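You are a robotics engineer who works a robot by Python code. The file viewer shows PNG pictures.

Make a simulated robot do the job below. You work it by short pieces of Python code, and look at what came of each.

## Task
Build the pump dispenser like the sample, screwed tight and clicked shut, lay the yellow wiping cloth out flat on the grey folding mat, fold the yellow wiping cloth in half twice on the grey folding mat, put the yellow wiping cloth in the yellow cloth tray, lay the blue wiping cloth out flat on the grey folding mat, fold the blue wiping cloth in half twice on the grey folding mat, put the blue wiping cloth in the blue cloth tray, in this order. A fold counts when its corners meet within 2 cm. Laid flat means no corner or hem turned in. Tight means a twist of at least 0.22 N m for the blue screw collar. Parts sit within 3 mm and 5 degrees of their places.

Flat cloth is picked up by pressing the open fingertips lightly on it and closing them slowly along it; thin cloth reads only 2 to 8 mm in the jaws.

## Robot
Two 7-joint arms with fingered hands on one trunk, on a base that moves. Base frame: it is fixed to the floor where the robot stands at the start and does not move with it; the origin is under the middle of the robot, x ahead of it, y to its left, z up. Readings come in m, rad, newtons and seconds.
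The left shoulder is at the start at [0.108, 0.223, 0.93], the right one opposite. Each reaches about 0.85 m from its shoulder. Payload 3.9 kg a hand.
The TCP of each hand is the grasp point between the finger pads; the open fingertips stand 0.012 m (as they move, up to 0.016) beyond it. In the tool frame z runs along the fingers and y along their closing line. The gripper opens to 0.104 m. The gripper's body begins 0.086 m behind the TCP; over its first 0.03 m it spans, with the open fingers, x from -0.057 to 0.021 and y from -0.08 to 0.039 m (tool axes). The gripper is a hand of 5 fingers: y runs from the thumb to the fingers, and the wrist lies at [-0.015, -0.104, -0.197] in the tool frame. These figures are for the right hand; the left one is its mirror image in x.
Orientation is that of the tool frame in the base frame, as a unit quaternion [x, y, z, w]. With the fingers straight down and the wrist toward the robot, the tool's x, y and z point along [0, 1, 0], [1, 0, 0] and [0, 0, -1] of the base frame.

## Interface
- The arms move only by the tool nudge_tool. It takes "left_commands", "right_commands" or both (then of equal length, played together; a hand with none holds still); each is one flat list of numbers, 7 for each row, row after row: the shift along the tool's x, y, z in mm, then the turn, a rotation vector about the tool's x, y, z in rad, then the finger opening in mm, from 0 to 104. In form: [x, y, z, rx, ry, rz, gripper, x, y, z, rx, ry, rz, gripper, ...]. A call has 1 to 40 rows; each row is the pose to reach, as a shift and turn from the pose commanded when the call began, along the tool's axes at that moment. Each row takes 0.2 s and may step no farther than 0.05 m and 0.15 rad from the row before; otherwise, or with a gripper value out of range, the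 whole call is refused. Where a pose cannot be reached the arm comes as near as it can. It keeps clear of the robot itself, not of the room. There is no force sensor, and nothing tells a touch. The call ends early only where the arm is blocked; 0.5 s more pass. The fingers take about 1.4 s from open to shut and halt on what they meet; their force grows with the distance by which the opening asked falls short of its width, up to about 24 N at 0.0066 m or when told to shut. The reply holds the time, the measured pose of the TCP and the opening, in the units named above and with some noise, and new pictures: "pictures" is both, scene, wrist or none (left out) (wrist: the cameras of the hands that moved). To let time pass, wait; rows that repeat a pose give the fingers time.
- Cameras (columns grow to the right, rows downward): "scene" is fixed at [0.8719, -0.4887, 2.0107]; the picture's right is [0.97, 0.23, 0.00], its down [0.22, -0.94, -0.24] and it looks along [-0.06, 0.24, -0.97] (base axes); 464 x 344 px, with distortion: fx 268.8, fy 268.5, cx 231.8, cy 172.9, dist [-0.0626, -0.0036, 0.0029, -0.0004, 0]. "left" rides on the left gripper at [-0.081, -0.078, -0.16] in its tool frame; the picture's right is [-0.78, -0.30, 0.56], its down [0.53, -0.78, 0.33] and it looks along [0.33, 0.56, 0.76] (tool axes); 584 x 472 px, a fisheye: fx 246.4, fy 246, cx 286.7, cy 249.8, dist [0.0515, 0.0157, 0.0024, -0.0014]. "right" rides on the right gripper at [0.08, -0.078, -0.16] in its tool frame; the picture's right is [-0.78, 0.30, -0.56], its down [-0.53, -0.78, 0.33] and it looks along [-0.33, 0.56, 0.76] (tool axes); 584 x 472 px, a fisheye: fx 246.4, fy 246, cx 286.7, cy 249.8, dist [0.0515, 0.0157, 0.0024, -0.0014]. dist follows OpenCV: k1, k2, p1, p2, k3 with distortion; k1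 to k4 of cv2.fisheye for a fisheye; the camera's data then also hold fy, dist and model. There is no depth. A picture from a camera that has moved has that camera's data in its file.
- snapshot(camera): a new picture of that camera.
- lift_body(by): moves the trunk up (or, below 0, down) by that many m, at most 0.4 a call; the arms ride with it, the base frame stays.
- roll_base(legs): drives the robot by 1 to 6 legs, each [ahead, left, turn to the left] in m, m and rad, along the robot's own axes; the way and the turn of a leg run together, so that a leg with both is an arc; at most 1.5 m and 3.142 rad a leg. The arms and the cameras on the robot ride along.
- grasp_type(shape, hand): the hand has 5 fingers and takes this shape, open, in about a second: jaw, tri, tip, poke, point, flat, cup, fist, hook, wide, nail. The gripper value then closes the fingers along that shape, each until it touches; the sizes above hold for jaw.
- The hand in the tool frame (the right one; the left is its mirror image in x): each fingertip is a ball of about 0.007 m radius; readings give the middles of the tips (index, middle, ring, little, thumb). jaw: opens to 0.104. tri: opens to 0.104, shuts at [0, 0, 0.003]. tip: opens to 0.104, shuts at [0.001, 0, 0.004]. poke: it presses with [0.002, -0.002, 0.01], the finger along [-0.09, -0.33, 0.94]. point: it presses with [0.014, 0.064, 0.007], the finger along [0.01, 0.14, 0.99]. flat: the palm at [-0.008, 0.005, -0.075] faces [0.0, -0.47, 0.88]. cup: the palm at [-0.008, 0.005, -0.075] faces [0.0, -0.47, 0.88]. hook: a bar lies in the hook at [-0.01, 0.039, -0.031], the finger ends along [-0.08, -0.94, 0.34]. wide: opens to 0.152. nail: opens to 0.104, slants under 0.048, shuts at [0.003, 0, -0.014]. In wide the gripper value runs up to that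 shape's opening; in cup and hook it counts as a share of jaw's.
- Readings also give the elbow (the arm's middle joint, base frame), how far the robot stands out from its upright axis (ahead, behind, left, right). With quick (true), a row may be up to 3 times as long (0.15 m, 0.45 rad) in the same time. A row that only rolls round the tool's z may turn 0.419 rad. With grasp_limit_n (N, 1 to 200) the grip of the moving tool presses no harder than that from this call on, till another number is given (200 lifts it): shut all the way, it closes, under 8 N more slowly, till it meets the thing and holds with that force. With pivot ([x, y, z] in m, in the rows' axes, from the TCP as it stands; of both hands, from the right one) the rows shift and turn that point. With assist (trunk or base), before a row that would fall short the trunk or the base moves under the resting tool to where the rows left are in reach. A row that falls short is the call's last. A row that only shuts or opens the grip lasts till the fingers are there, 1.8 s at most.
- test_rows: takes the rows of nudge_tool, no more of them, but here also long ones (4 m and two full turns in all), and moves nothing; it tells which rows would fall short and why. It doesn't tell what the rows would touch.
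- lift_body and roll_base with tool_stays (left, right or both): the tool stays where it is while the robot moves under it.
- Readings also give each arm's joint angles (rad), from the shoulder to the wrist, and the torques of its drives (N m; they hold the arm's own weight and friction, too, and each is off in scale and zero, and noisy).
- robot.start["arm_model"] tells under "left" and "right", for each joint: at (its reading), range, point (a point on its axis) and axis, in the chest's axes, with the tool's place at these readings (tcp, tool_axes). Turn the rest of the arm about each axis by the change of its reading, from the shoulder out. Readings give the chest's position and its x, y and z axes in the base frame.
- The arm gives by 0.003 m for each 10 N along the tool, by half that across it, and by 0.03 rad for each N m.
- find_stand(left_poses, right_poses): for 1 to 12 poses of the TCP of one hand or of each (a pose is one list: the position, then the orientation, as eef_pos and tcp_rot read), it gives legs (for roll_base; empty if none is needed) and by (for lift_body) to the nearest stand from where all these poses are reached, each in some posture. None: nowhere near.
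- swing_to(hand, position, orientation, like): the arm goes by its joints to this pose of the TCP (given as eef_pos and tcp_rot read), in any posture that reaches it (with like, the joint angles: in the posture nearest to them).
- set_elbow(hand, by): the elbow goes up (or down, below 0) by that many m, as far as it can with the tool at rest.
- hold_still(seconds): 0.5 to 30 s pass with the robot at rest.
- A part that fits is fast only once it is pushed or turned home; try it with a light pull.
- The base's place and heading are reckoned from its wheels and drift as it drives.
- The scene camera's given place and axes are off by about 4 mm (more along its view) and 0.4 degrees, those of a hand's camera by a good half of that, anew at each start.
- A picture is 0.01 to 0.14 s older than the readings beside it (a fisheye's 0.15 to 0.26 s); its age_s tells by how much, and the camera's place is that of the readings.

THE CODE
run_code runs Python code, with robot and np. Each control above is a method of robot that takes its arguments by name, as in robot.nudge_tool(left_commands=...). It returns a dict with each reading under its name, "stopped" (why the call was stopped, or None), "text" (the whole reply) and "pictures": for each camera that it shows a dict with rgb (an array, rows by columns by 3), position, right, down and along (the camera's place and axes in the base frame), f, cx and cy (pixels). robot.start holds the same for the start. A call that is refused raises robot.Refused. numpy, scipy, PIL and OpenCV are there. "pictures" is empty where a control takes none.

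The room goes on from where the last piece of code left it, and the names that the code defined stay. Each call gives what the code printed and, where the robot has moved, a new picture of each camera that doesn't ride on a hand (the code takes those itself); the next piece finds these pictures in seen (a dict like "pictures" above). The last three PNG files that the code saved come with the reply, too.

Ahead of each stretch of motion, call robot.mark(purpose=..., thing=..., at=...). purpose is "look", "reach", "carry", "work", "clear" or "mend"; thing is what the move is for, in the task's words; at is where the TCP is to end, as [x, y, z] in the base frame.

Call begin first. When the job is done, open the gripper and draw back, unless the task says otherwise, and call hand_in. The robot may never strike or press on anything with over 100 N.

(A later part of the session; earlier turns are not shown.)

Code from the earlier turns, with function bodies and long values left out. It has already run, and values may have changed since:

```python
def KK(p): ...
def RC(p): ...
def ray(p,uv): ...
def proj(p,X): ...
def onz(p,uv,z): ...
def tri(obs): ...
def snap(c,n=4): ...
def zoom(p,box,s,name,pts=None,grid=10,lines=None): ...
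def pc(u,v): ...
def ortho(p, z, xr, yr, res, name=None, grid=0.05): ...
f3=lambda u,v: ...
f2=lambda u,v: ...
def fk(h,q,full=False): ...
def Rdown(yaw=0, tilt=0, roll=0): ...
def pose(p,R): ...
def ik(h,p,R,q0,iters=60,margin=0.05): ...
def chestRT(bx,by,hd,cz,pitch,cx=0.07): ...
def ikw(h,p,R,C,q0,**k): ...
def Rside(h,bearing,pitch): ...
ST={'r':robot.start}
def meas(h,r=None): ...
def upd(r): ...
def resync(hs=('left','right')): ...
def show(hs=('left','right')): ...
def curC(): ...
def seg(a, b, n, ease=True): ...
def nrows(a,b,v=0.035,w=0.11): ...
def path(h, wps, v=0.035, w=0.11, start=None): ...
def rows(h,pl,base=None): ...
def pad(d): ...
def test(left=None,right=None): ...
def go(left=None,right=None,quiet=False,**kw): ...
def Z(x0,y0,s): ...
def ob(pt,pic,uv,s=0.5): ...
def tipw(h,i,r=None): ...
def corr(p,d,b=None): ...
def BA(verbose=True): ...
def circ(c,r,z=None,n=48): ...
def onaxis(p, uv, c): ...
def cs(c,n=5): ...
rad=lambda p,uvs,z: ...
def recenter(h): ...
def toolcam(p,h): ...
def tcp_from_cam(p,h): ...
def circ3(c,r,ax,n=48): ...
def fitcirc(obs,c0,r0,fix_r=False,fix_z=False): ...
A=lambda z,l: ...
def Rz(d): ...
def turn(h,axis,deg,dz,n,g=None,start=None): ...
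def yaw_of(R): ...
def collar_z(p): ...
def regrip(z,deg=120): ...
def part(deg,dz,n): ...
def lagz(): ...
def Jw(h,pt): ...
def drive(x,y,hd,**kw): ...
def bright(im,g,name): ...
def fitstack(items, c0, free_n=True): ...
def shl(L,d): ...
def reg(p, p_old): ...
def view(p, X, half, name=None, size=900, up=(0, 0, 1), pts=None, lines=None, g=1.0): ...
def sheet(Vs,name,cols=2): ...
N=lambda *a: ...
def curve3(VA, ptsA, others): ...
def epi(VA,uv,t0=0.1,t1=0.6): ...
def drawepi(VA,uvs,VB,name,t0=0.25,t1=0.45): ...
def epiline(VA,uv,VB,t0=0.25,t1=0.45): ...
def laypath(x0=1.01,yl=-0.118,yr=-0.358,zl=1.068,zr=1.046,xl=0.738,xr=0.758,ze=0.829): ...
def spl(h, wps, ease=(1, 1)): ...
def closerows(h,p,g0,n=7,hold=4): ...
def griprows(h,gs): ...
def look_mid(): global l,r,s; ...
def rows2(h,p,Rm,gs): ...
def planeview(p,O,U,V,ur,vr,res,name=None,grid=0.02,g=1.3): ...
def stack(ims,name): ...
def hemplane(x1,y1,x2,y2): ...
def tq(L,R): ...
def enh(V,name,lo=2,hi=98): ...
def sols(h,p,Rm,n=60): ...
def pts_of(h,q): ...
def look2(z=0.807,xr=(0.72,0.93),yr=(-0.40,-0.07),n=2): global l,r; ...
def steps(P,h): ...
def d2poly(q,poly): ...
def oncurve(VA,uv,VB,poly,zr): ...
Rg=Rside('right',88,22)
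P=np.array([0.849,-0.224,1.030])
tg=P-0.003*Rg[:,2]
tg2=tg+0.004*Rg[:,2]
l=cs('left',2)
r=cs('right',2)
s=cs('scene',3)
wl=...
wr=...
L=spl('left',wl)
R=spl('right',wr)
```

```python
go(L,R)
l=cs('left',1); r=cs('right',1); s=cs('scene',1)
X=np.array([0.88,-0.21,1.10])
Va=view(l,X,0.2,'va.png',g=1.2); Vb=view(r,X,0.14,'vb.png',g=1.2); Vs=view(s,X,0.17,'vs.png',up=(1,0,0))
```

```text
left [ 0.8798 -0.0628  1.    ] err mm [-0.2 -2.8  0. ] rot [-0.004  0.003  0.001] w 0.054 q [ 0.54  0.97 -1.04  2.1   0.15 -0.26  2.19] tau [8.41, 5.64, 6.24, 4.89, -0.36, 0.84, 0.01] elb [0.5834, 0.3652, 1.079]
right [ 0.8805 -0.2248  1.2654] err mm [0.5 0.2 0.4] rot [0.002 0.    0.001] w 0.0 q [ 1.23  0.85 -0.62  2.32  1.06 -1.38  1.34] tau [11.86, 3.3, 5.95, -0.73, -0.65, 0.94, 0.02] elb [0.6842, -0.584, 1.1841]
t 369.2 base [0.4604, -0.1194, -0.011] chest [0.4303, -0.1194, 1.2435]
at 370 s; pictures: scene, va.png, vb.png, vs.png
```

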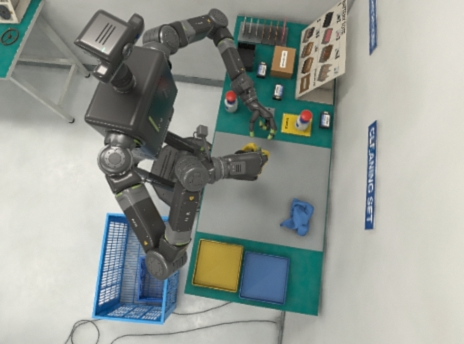

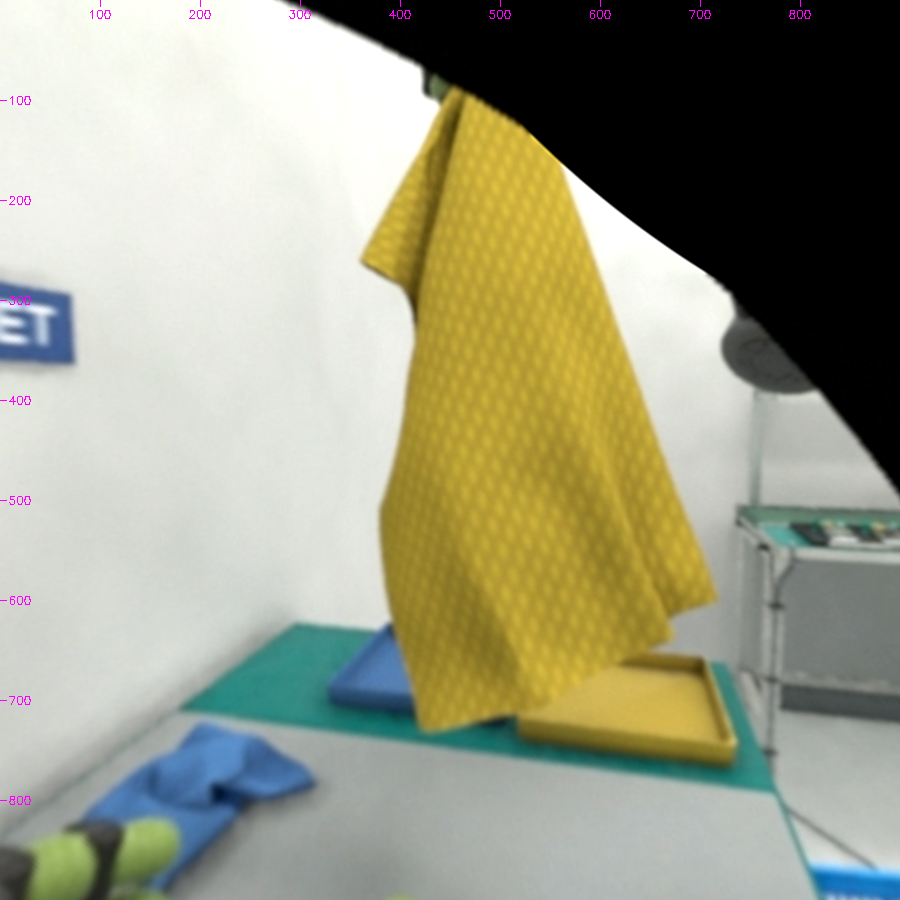

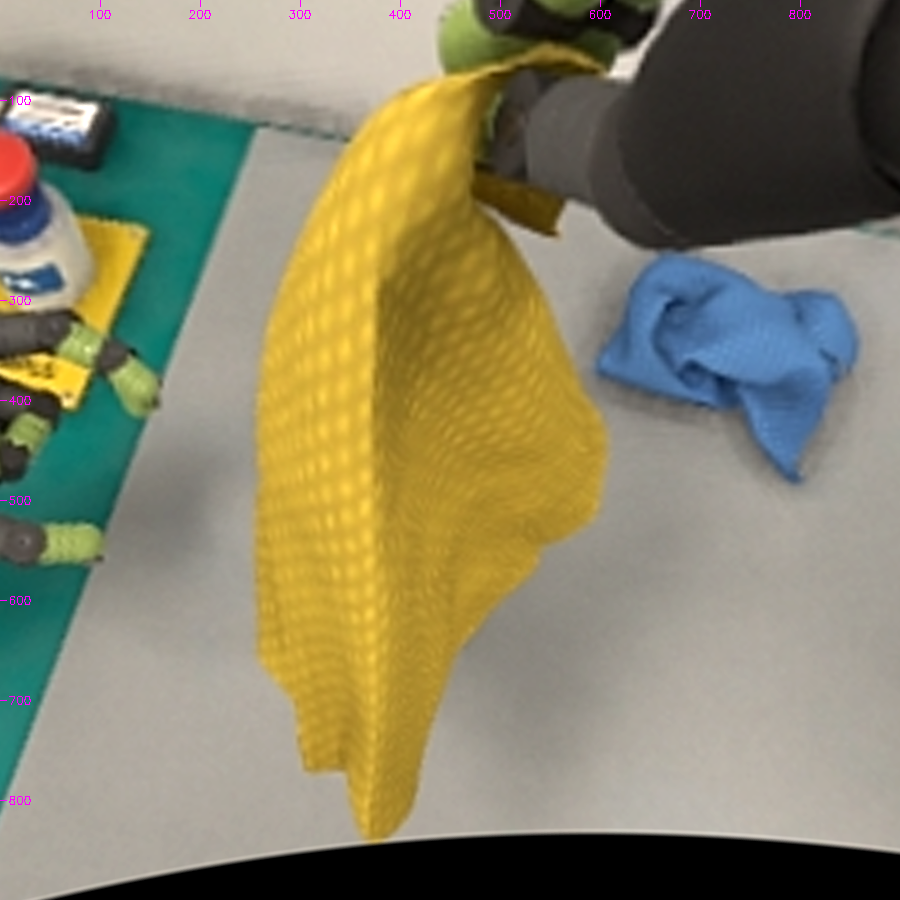

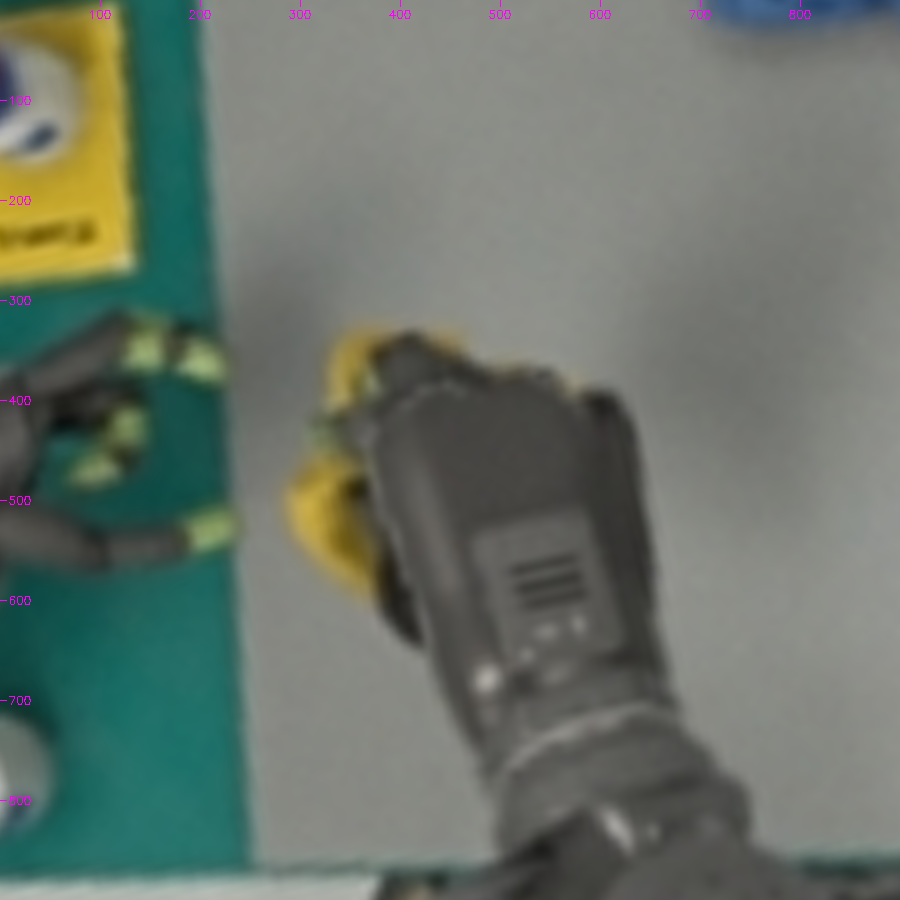

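```python
l=cs('left',4); r=cs('right',4)
X=np.array([0.85,-0.215,1.02])
Va=view(l,X,0.09,'va.png',g=1.2); Vb=view(r,X,0.09,'vb.png',g=1.2)
print(Va['position'],Vb['position'])
```

```text
[0.792  0.0573 1.1252] [ 0.7444 -0.2499  1.4047]
at 372 s; pictures: va.png, vb.png
```

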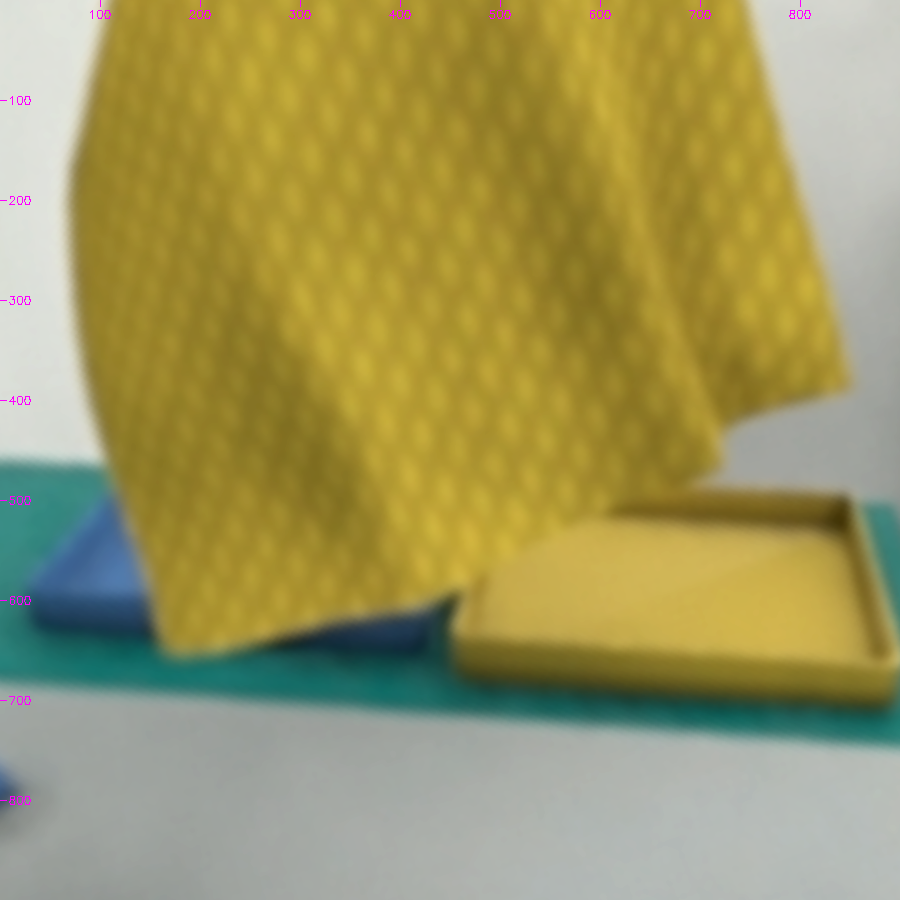

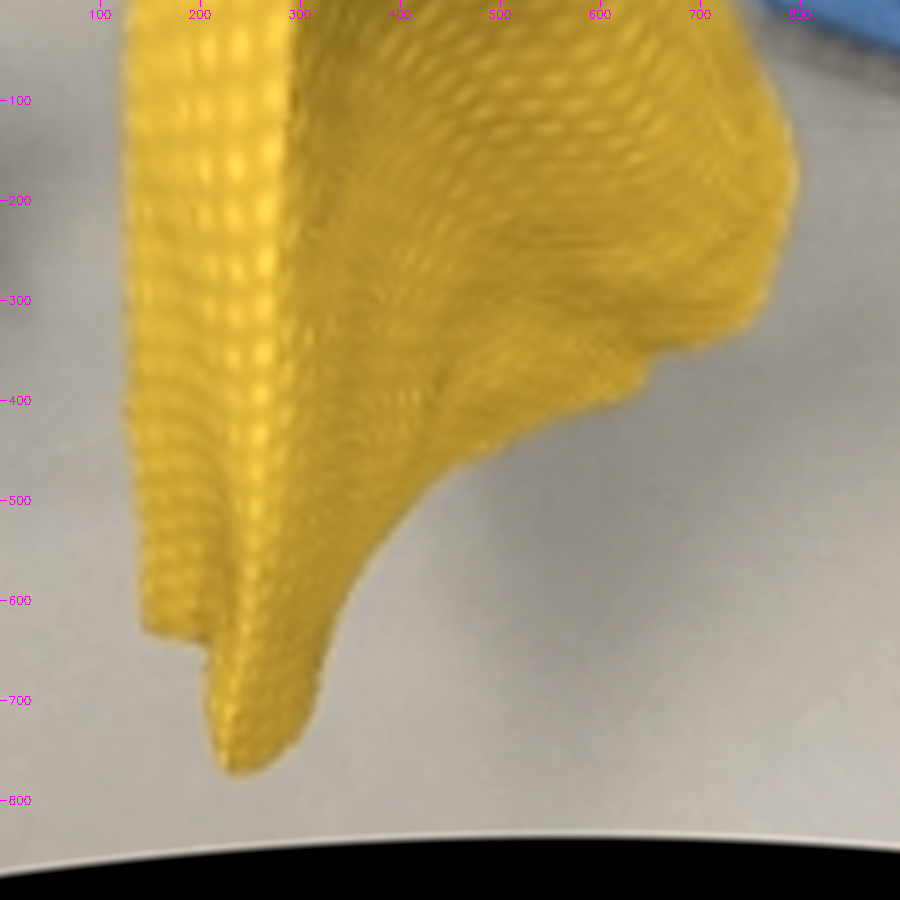

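```python
E2=tri([(Va,(852,388)),(Vb,(235,775))]); E3=tri([(Va,(722,468)),(Vb,(145,630))]); print(E2,E3)
print('valley',tri([(Va,(725,430)),(Vb,(210,645))]))
print('right pinch',meas('right')[0])
# corner of the left layer: at 0.28-0.30 from the pinch
o=np.array(Va['position']); d=np.array(ray(Va,(165,657))).ravel()
for t in np.arange(0.26,0.37,0.02): 
    p=o+d*t; print(np.round(p,3),round(np.linalg.norm(p-meas('right')[0]),3),round(np.linalg.norm(p-E3[0]),3))
```

```text
(array([ 0.7743, -0.1996,  1.0432]), [array([2.6, 0.4]), array([ 1. , -2.3])]) (array([ 0.7951, -0.1734,  1.0364]), [array([3.9, 0.8]), array([ 1.3, -3.2])])
valley (array([ 0.7956, -0.1863,  1.0385]), [array([1.7, 0.3]), array([ 0.5, -1.5])])
right pinch [ 0.8805 -0.2248  1.2654]
[ 0.886 -0.152  1.003] 0.273 0.099
[ 0.893 -0.168  0.993] 0.278 0.107
[ 0.901 -0.184  0.984] 0.285 0.118
[ 0.908 -0.2    0.975] 0.293 0.131
[ 0.915 -0.216  0.965] 0.302 0.146
[ 0.922 -0.232  0.956] 0.313 0.162
at 372 s; pictures: none, as the robot has not moved
```

```python
rel=np.array([0.810,-0.194,1.052])-meas('right')[0]
for ry,hp in [(-45,(0.92,-0.215,1.265)),(-55,(0.92,-0.215,1.265)),(-65,(0.92,-0.23,1.265)),(-55,(0.95,-0.24,1.265))]:
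    hp=np.array(hp); P=hp+Rz(ry)@rel; Rg=Rside('left',-8+ry,17)
    wr=[(hp,Rdown(ry,20,35),0,12),(None,None,0,4)]
    wl=[(P-0.06*Rg[:,2],Rg,60,12),(P,Rg,60,4)]
    print(ry,np.round(P,3),tq(spl('left',wl),spl('right',wr))[:170])
```

```text
-45 [ 0.892 -0.143  1.052] every row is in reach
-55 [ 0.905 -0.14   1.052] every row is in reach
-65 [ 0.918 -0.153  1.052] every row is in reach
-55 [ 0.935 -0.165  1.052] every row is in reach
at 372 s; pictures: scene
```

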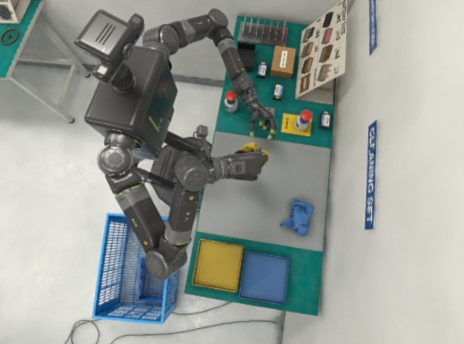

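```python
ry=-55; hp=np.array([0.93,-0.235,1.265]); P=hp+Rz(ry)@rel; Rg=Rside('left',-8+ry,17)
go(spl('left',[(P-0.075*Rg[:,2],Rg,60,13)]),spl('right',[(hp,Rdown(ry,20,35),0,13)]))
l=cs('left',2); r=cs('right',2); s=cs('scene',2)
Va=view(l,P,0.07,'va.png',g=1.2); Vb=view(r,P,0.07,'vb.png',g=1.2); Vs=view(s,P,0.1,'vs.png',up=(1,0,0))
print(P)
```

```text
left [ 0.8832 -0.0969  1.0751] err mm [ 1.  -1.2  1.6] rot [-0.005  0.008  0.004] w 0.0586 q [ 0.47  0.66 -0.9   2.38 -0.13 -1.05  2.3 ] tau [8.19, 3.4, 4.67, 5.23, -0.78, 0.8, -0.02] elb [0.6063, 0.2899, 1.0118]
right [ 0.929  -0.2355  1.2644] err mm [-1.  -0.5 -0.6] rot [-0.004  0.002  0.002] w 0.0 q [ 1.99  0.51 -1.53  2.13  0.9  -2.01  2.4 ] tau [13.27, 1.14, 6.76, -2.13, -0.81, -0.26, 0.04] elb [0.7358, -0.4867, 1.3612]
t 375.1 base [0.4604, -0.1194, -0.011] chest [0.4297, -0.119, 1.2425]
[ 0.9148 -0.1596  1.0516]
at 376 s; pictures: scene, va.png, vb.png, vs.png
```

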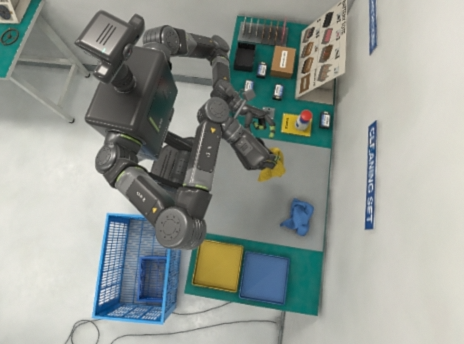

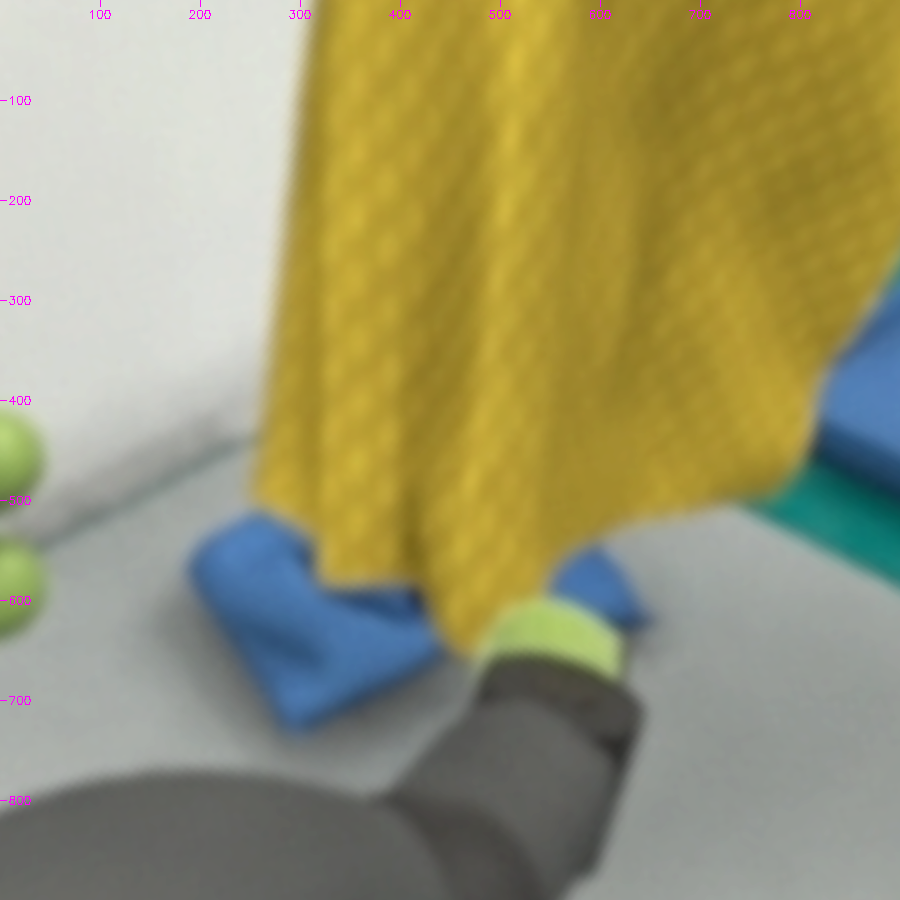

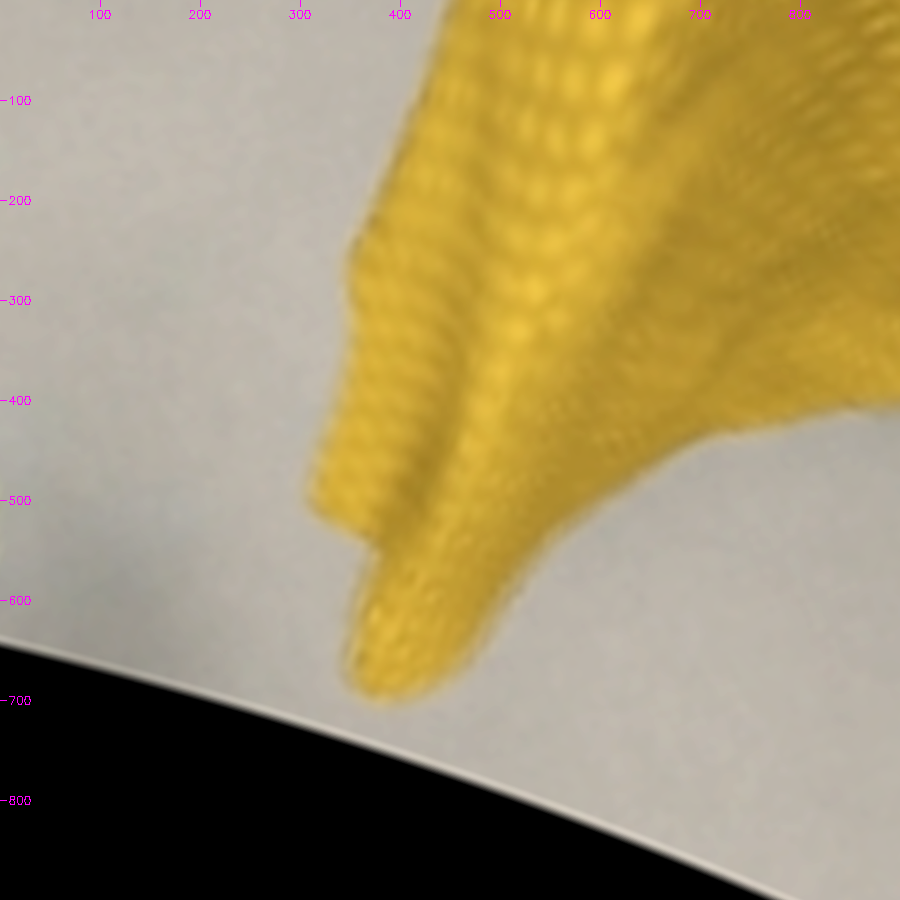

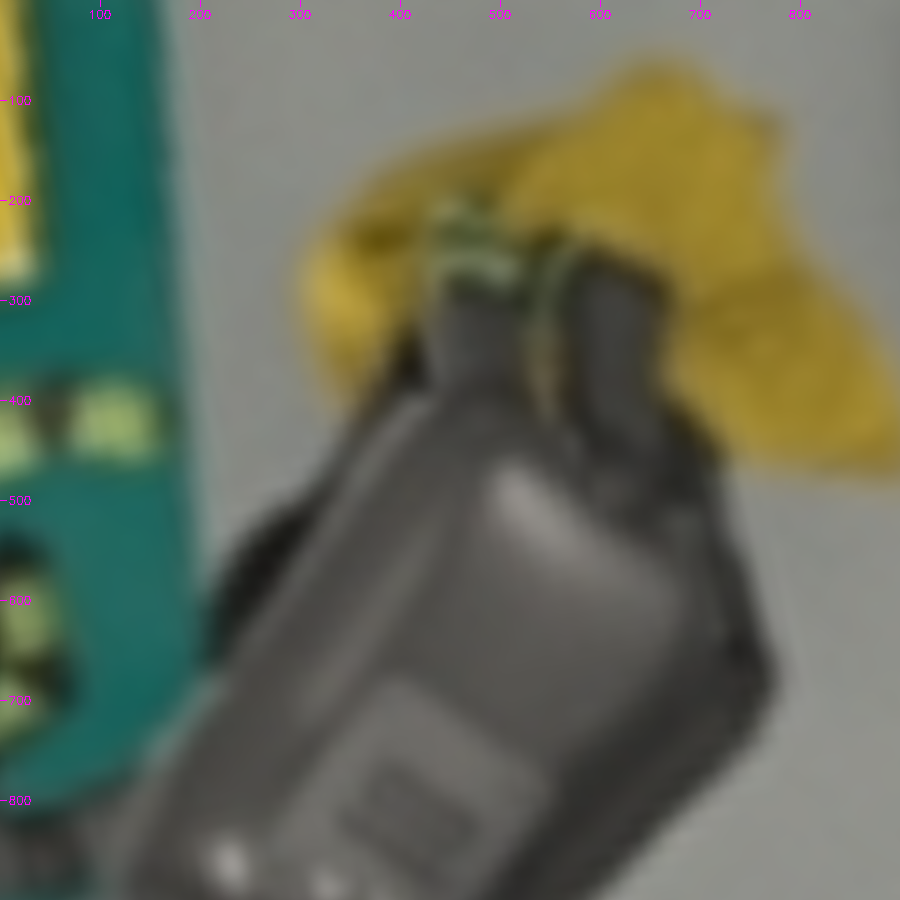

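```python
l=cs('left',2); r=cs('right',2)
e1=tri([(Va,(465,658)),(Vb,(385,703))]); e2=tri([(Va,(320,585)),(Vb,(308,502))]); print(e1,e2)
# predicted places
print(hp+Rz(ry)@(E2[0]-np.array([0.8805,-0.2248,1.2654])), hp+Rz(ry)@(E3[0]-np.array([0.8805,-0.2248,1.2654])))
dP=0.5*((e1[0]+e2[0])-(2*hp+Rz(ry)@(E2[0]+E3[0]-2*np.array([0.8805,-0.2248,1.2654]))))
print(dP)
P2=P+dP; tg=P2-0.003*Rg[:,2]-np.array([0.001,-0.0012,0.0016])
go(spl('left',[(tg-0.035*Rg[:,2],Rg,62,3),(tg,Rg,62,4)]),None)
l=cs('left',2); r=cs('right',2)
Va=view(l,P2,0.06,'va.png',g=1.2); Vb=view(r,P2,0.06,'vb.png',g=1.2)
```

```text
(array([ 0.8827, -0.1379,  1.0422]), [array([22.5,  2.9]), array([-17., -11.])]) (array([ 0.9164, -0.1355,  1.0366]), [array([5.9, 0.8]), array([-4.9, -2.8])])
[ 0.8897 -0.1335  1.0428] [ 0.9231 -0.1356  1.036 ]
[-0.0068 -0.0021 -0.    ]
left [ 0.9064 -0.1606  1.0526] err mm [ 0.7 -2.6  1.7] rot [-0.004  0.007  0.003] w 0.0618 q [ 0.5   0.44 -0.98  2.2  -0.24 -1.06  2.27] tau [9.97, -0.15, 4.48, 5.27, -0.82, 0.96, 0.07] elb [0.6251, 0.227, 0.9817]
t 378.1 base [0.4604, -0.1194, -0.011] chest [0.4322, -0.1193, 1.2422]
at 378 s; pictures: scene, va.png, vb.png
```

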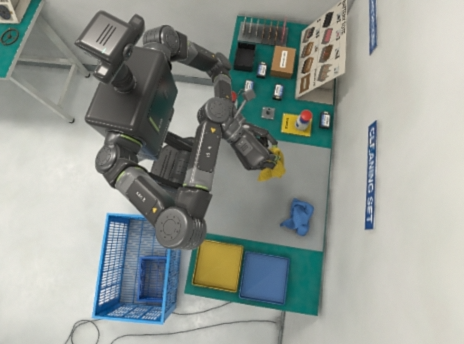

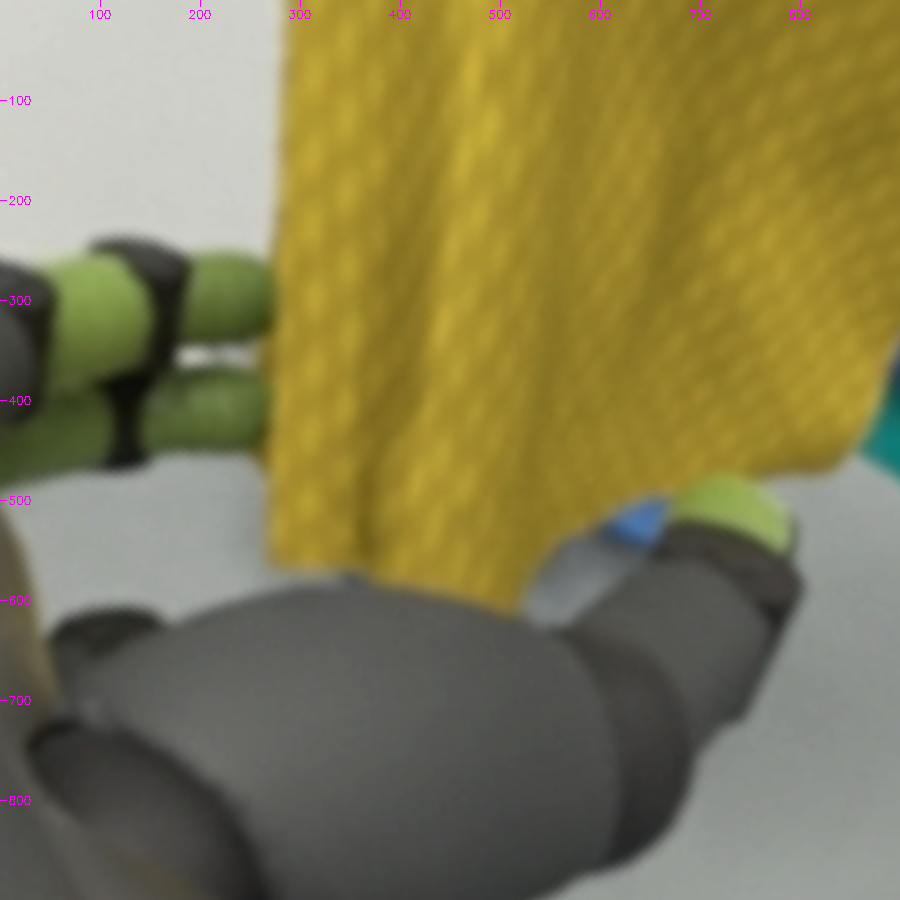

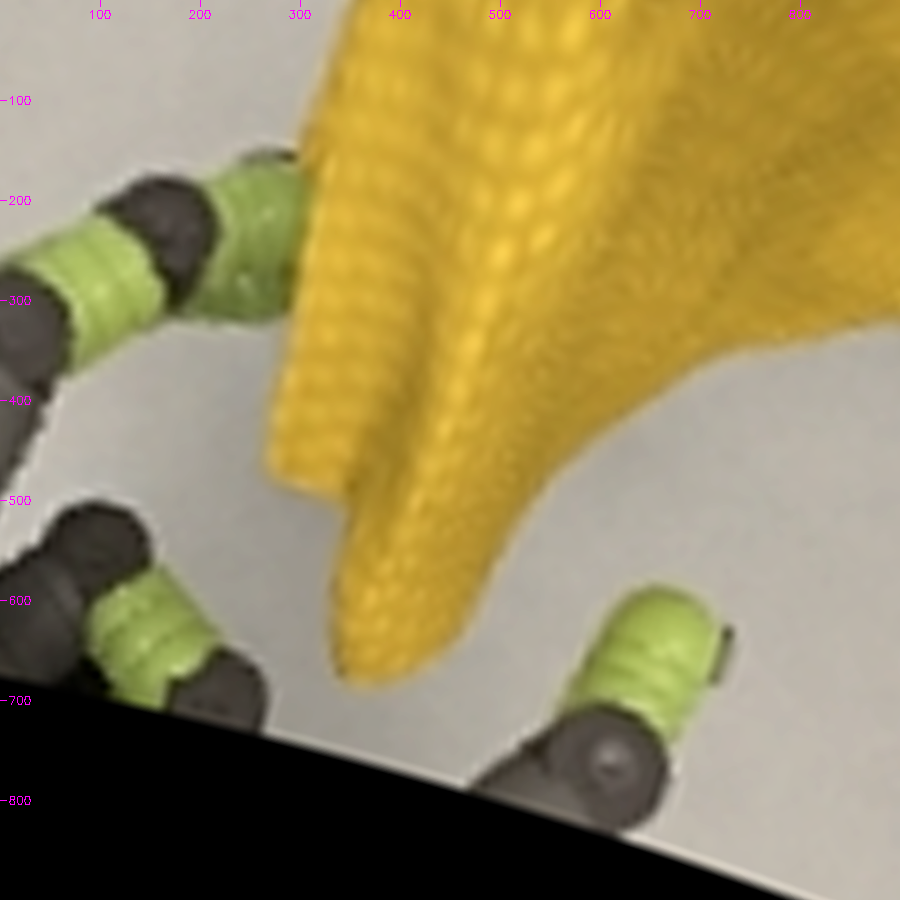

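```python
go(rows2('left',tg-0.004*Rg[:,2],Rg,[62,0,0,0,0]),None,grasp_limit_n=9)
print(ST['r']['left_fingertips'], np.linalg.norm(meas('left')[0]-meas('right')[0]))
l=cs('left',1); r=cs('right',1)
Va=view(l,P2,0.06,'va.png',g=1.2); Vb=view(r,P2,0.06,'vb.png',g=1.2)
wl=[((0.91,-0.14,1.03),Rside('left',-75,35),0,6),((0.92,-0.112,0.97),Rdown(0,15,-12),0,13)]
wr=[((0.925,-0.29,1.17),Rdown(-32,18,26),0,7),((0.925,-0.338,0.97),Rdown(2,15,12),0,12)]
L=spl('left',wl); R=spl('right',wr); print(steps(L,'left'),steps(R,'right'),tq(L,R))
print([round(np.linalg.norm(a[0]-b[0]),3) for a,b in zip(L,R)])
```

```text
left [ 0.9039 -0.158   1.0534] err mm [-0.  -3.4  1.4] rot [-0.005  0.008  0.001] w 0.0 q [ 0.5   0.45 -0.98  2.21 -0.23 -1.06  2.27] tau [9.57, 0.63, 4.4, 5.52, -0.8, 0.86, 0.07] elb [0.6259, 0.2314, 0.9813]
t 380.6 base [0.4604, -0.1194, -0.011] chest [0.4322, -0.1192, 1.2422]
[[-0.0097, 0.0046, 0.005], [0.008, 0.0022, 0.0067], [0.0255, -0.0069, -0.0549], [0.0364, -0.0074, -0.0619], [0.0001, -0.012, 0.0047]] 0.22656729684577165
(np.float64(0.006309086559977196), 0.06284887527078077) (np.float64(0.021036563026651404), 0.05452194754019253) every row is in reach
[np.float64(0.227), np.float64(0.224), np.float64(0.22), np.float64(0.217), np.float64(0.214), np.float64(0.212), np.float64(0.21), np.float64(0.209), np.float64(0.208), np.float64(0.207), np.float64(0.207), np.float64(0.208), np.float64(0.209), np.float64(0.212), np.float64(0.215), np.float64(0.219), np.float64(0.222), np.float64(0.224), np.float64(0.226)]
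at 382 s; pictures: scene, va.png, vb.png
```

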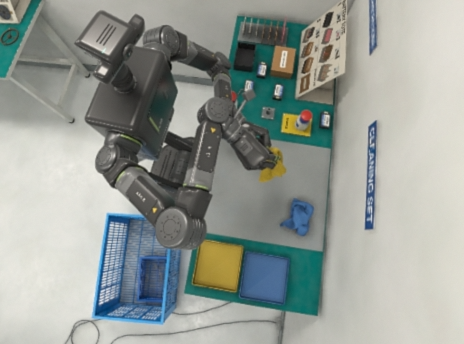

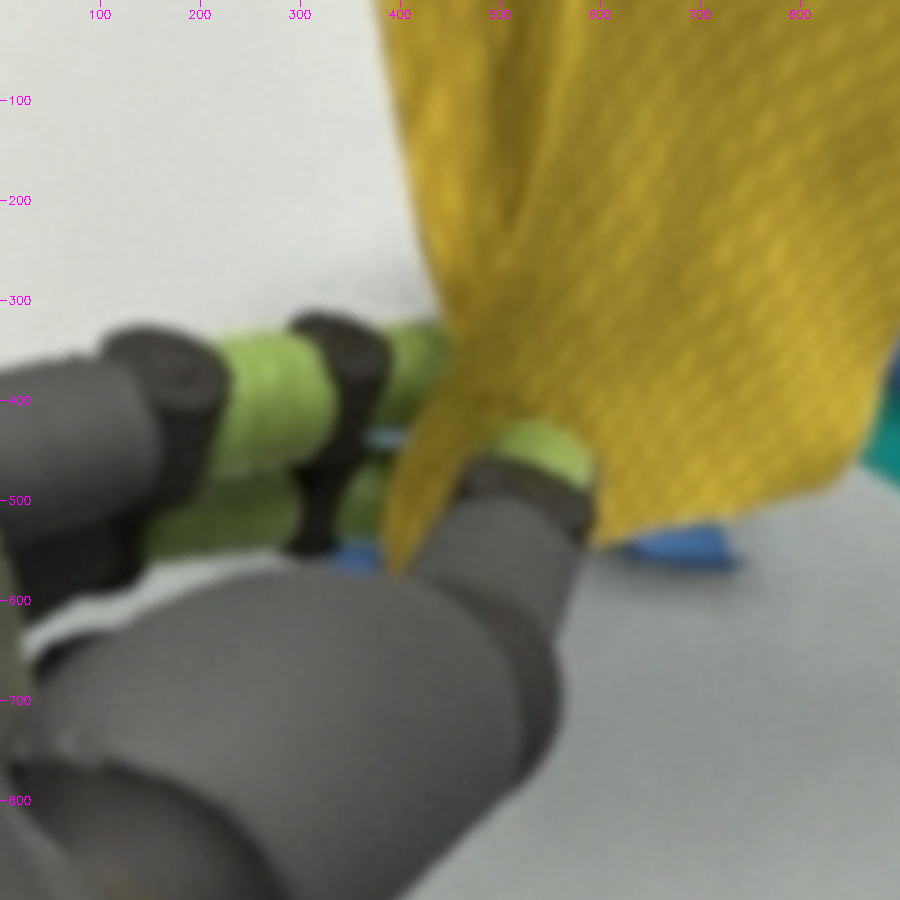

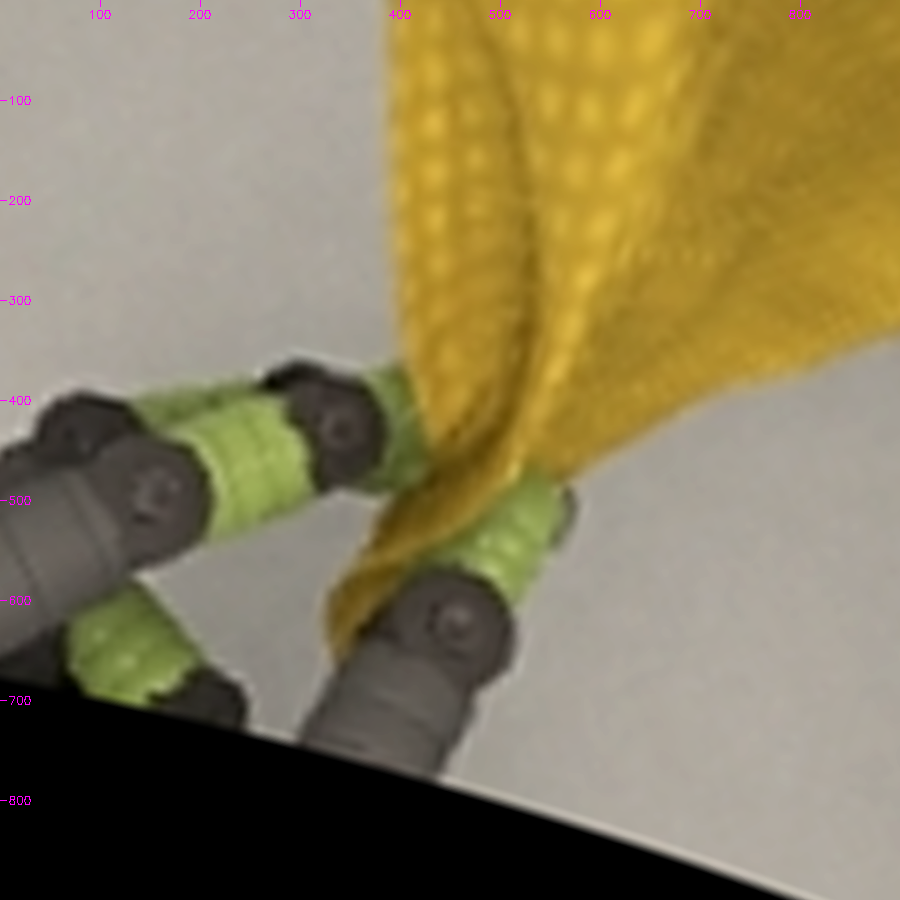

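```python
robot.mark(purpose='mend',thing='yellow wiping cloth (lay the once-folded strip straight)',at=[0.80,-0.343,0.827])
wr=[((0.925,-0.29,1.17),Rdown(-32,18,26),0,7),((0.925,-0.344,0.97),Rdown(2,15,12),0,12)]
go(L,spl('right',wr))
l=cs('left',1); r=cs('right',1); s=cs('scene',1)
X=np.array([0.92,-0.23,0.91])
Va=view(l,X,0.17,'va.png',g=1.2); Vb=view(r,X,0.17,'vb.png',g=1.2); Vs=view(s,X,0.2,'vs.png',up=(1,0,0))
```

```text
left [ 0.9198 -0.1166  0.972 ] err mm [-0.2 -4.6  2. ] rot [-0.003  0.003  0.004] w 0.0 q [ 1.01  0.49 -1.36  2.07  0.22 -1.44  1.52] tau [12.64, 1.05, 6.3, 3.8, -0.98, 0.43, 0.12] elb [0.7265, 0.2411, 1.0901]
right [ 0.9255 -0.3453  0.9703] err mm [ 0.5 -1.3  0.3] rot [ 0.002 -0.006  0.   ] w 0.0 q [ 1.58  1.16 -1.99  2.15  0.33 -0.74  1.64] tau [10.74, 0.8, 7.23, 1.24, -0.61, 0.22, 0.09] elb [0.6131, -0.6412, 1.234]
t 386.9 base [0.4604, -0.1194, -0.011] chest [0.4322, -0.1209, 1.2426]
at 387 s; pictures: scene, va.png, vb.png, vs.png
```

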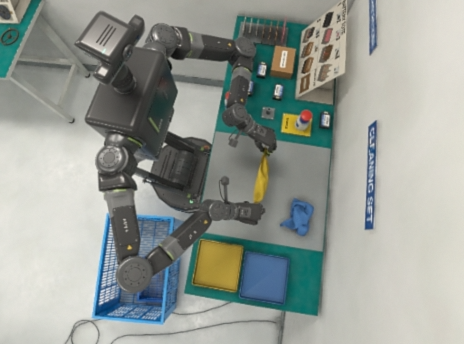

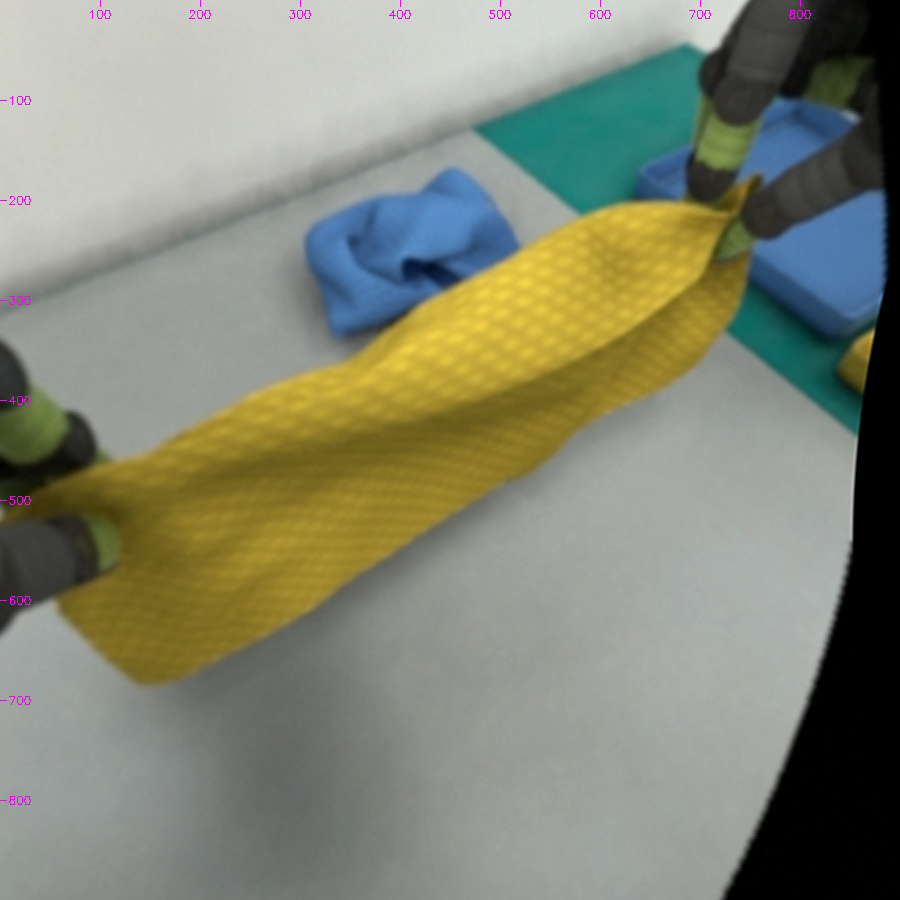

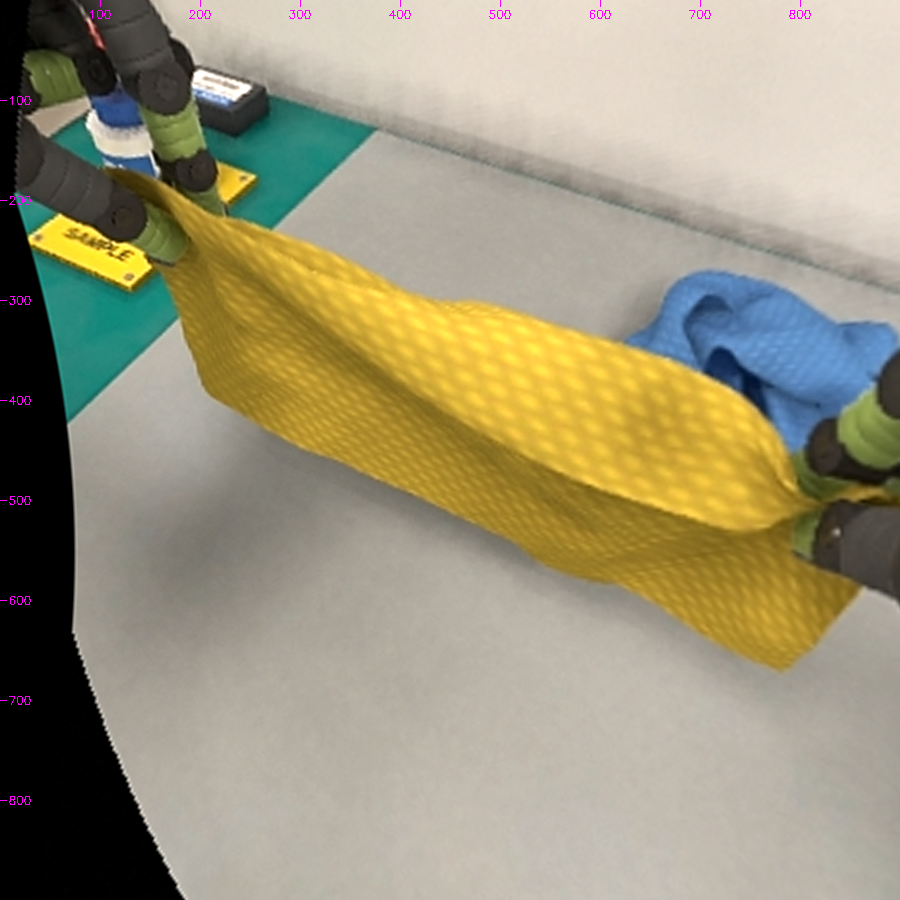

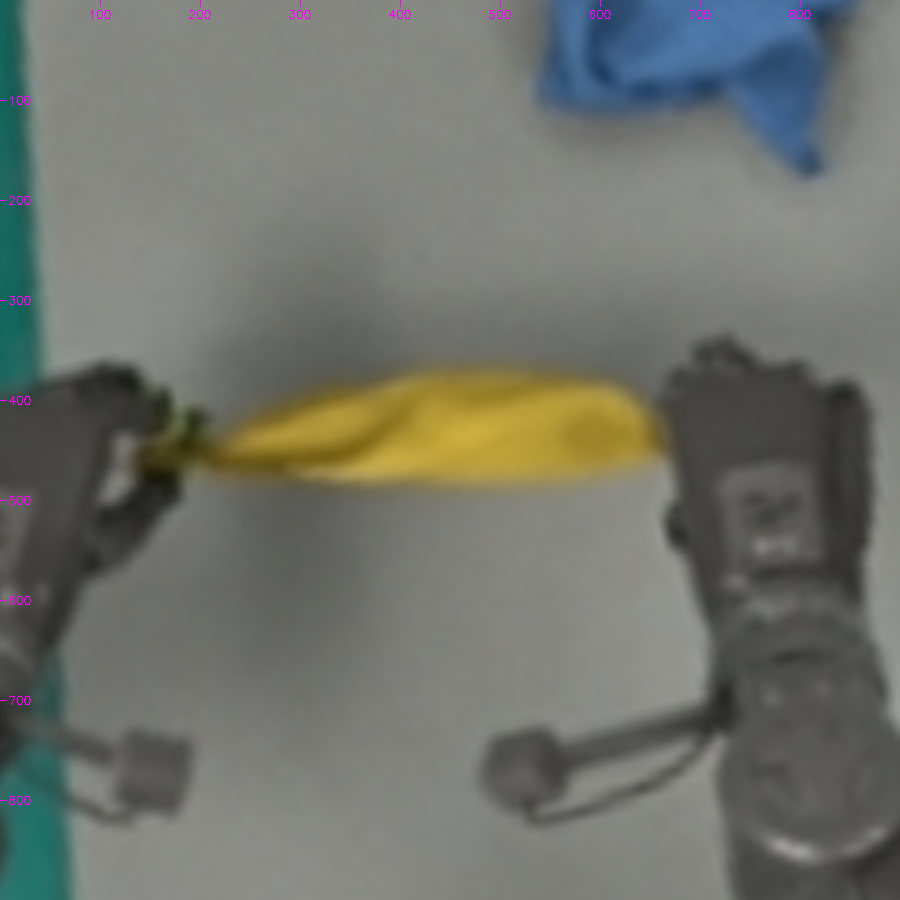

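```python
wl=[((0.915,-0.108,0.915),Rdown(1,16,-10),0,5),((0.877,-0.108,0.878),Rdown(1,20,-10),0,4),((0.830,-0.109,0.843),Rdown(1,24,-10),0,4),((0.790,-0.110,0.824),Rdown(1,28,-10),0,5)]
wr=[((0.920,-0.348,0.915),Rdown(2,16,10),0,5),((0.882,-0.348,0.878),Rdown(2,20,10),0,4),((0.835,-0.349,0.844),Rdown(2,24,10),0,4),((0.795,-0.350,0.826),Rdown(2,28,10),0,5)]
L=spl('left',wl); R=spl('right',wr); print(tq(L,R))
go(L,R)
l=cs('left',2); r=cs('right',2); s=cs('scene',2)
X=np.array([0.85,-0.237,0.81])
Va=view(l,X,0.17,'va.png',g=1.1); Vb=view(r,X,0.17,'vb.png',g=1.1); ortho(s,0.804,(0.68,1.08),(-0.44,-0.04),0.0004,'vs.png')
```

```text
every row is in reach
left [ 0.7899 -0.1124  0.8248] err mm [-0.1 -2.4  0.8] rot [0.001 0.009 0.001] w 0.0 q [ 0.6   0.47 -1.74  2.03 -0.63 -1.53  1.82] tau [7.89, 0.85, 3.8, 5.5, -1.05, -0.01, 0.05] elb [0.6381, 0.2289, 0.9916]
right [ 0.7955 -0.351   0.8253] err mm [ 0.5 -1.  -0.7] rot [ 0.005 -0.    -0.001] w 0.0 q [ 0.87  1.15 -2.05  2.14 -0.86 -1.08  2.26] tau [6.93, 6.66, 4.49, 4.2, -0.81, -0.47, 0.08] elb [0.578, -0.6369, 1.1375]
t 392.3 base [0.4604, -0.1194, -0.011] chest [0.4289, -0.1198, 1.242]
at 393 s; pictures: scene, va.png, vb.png, vs.png
```

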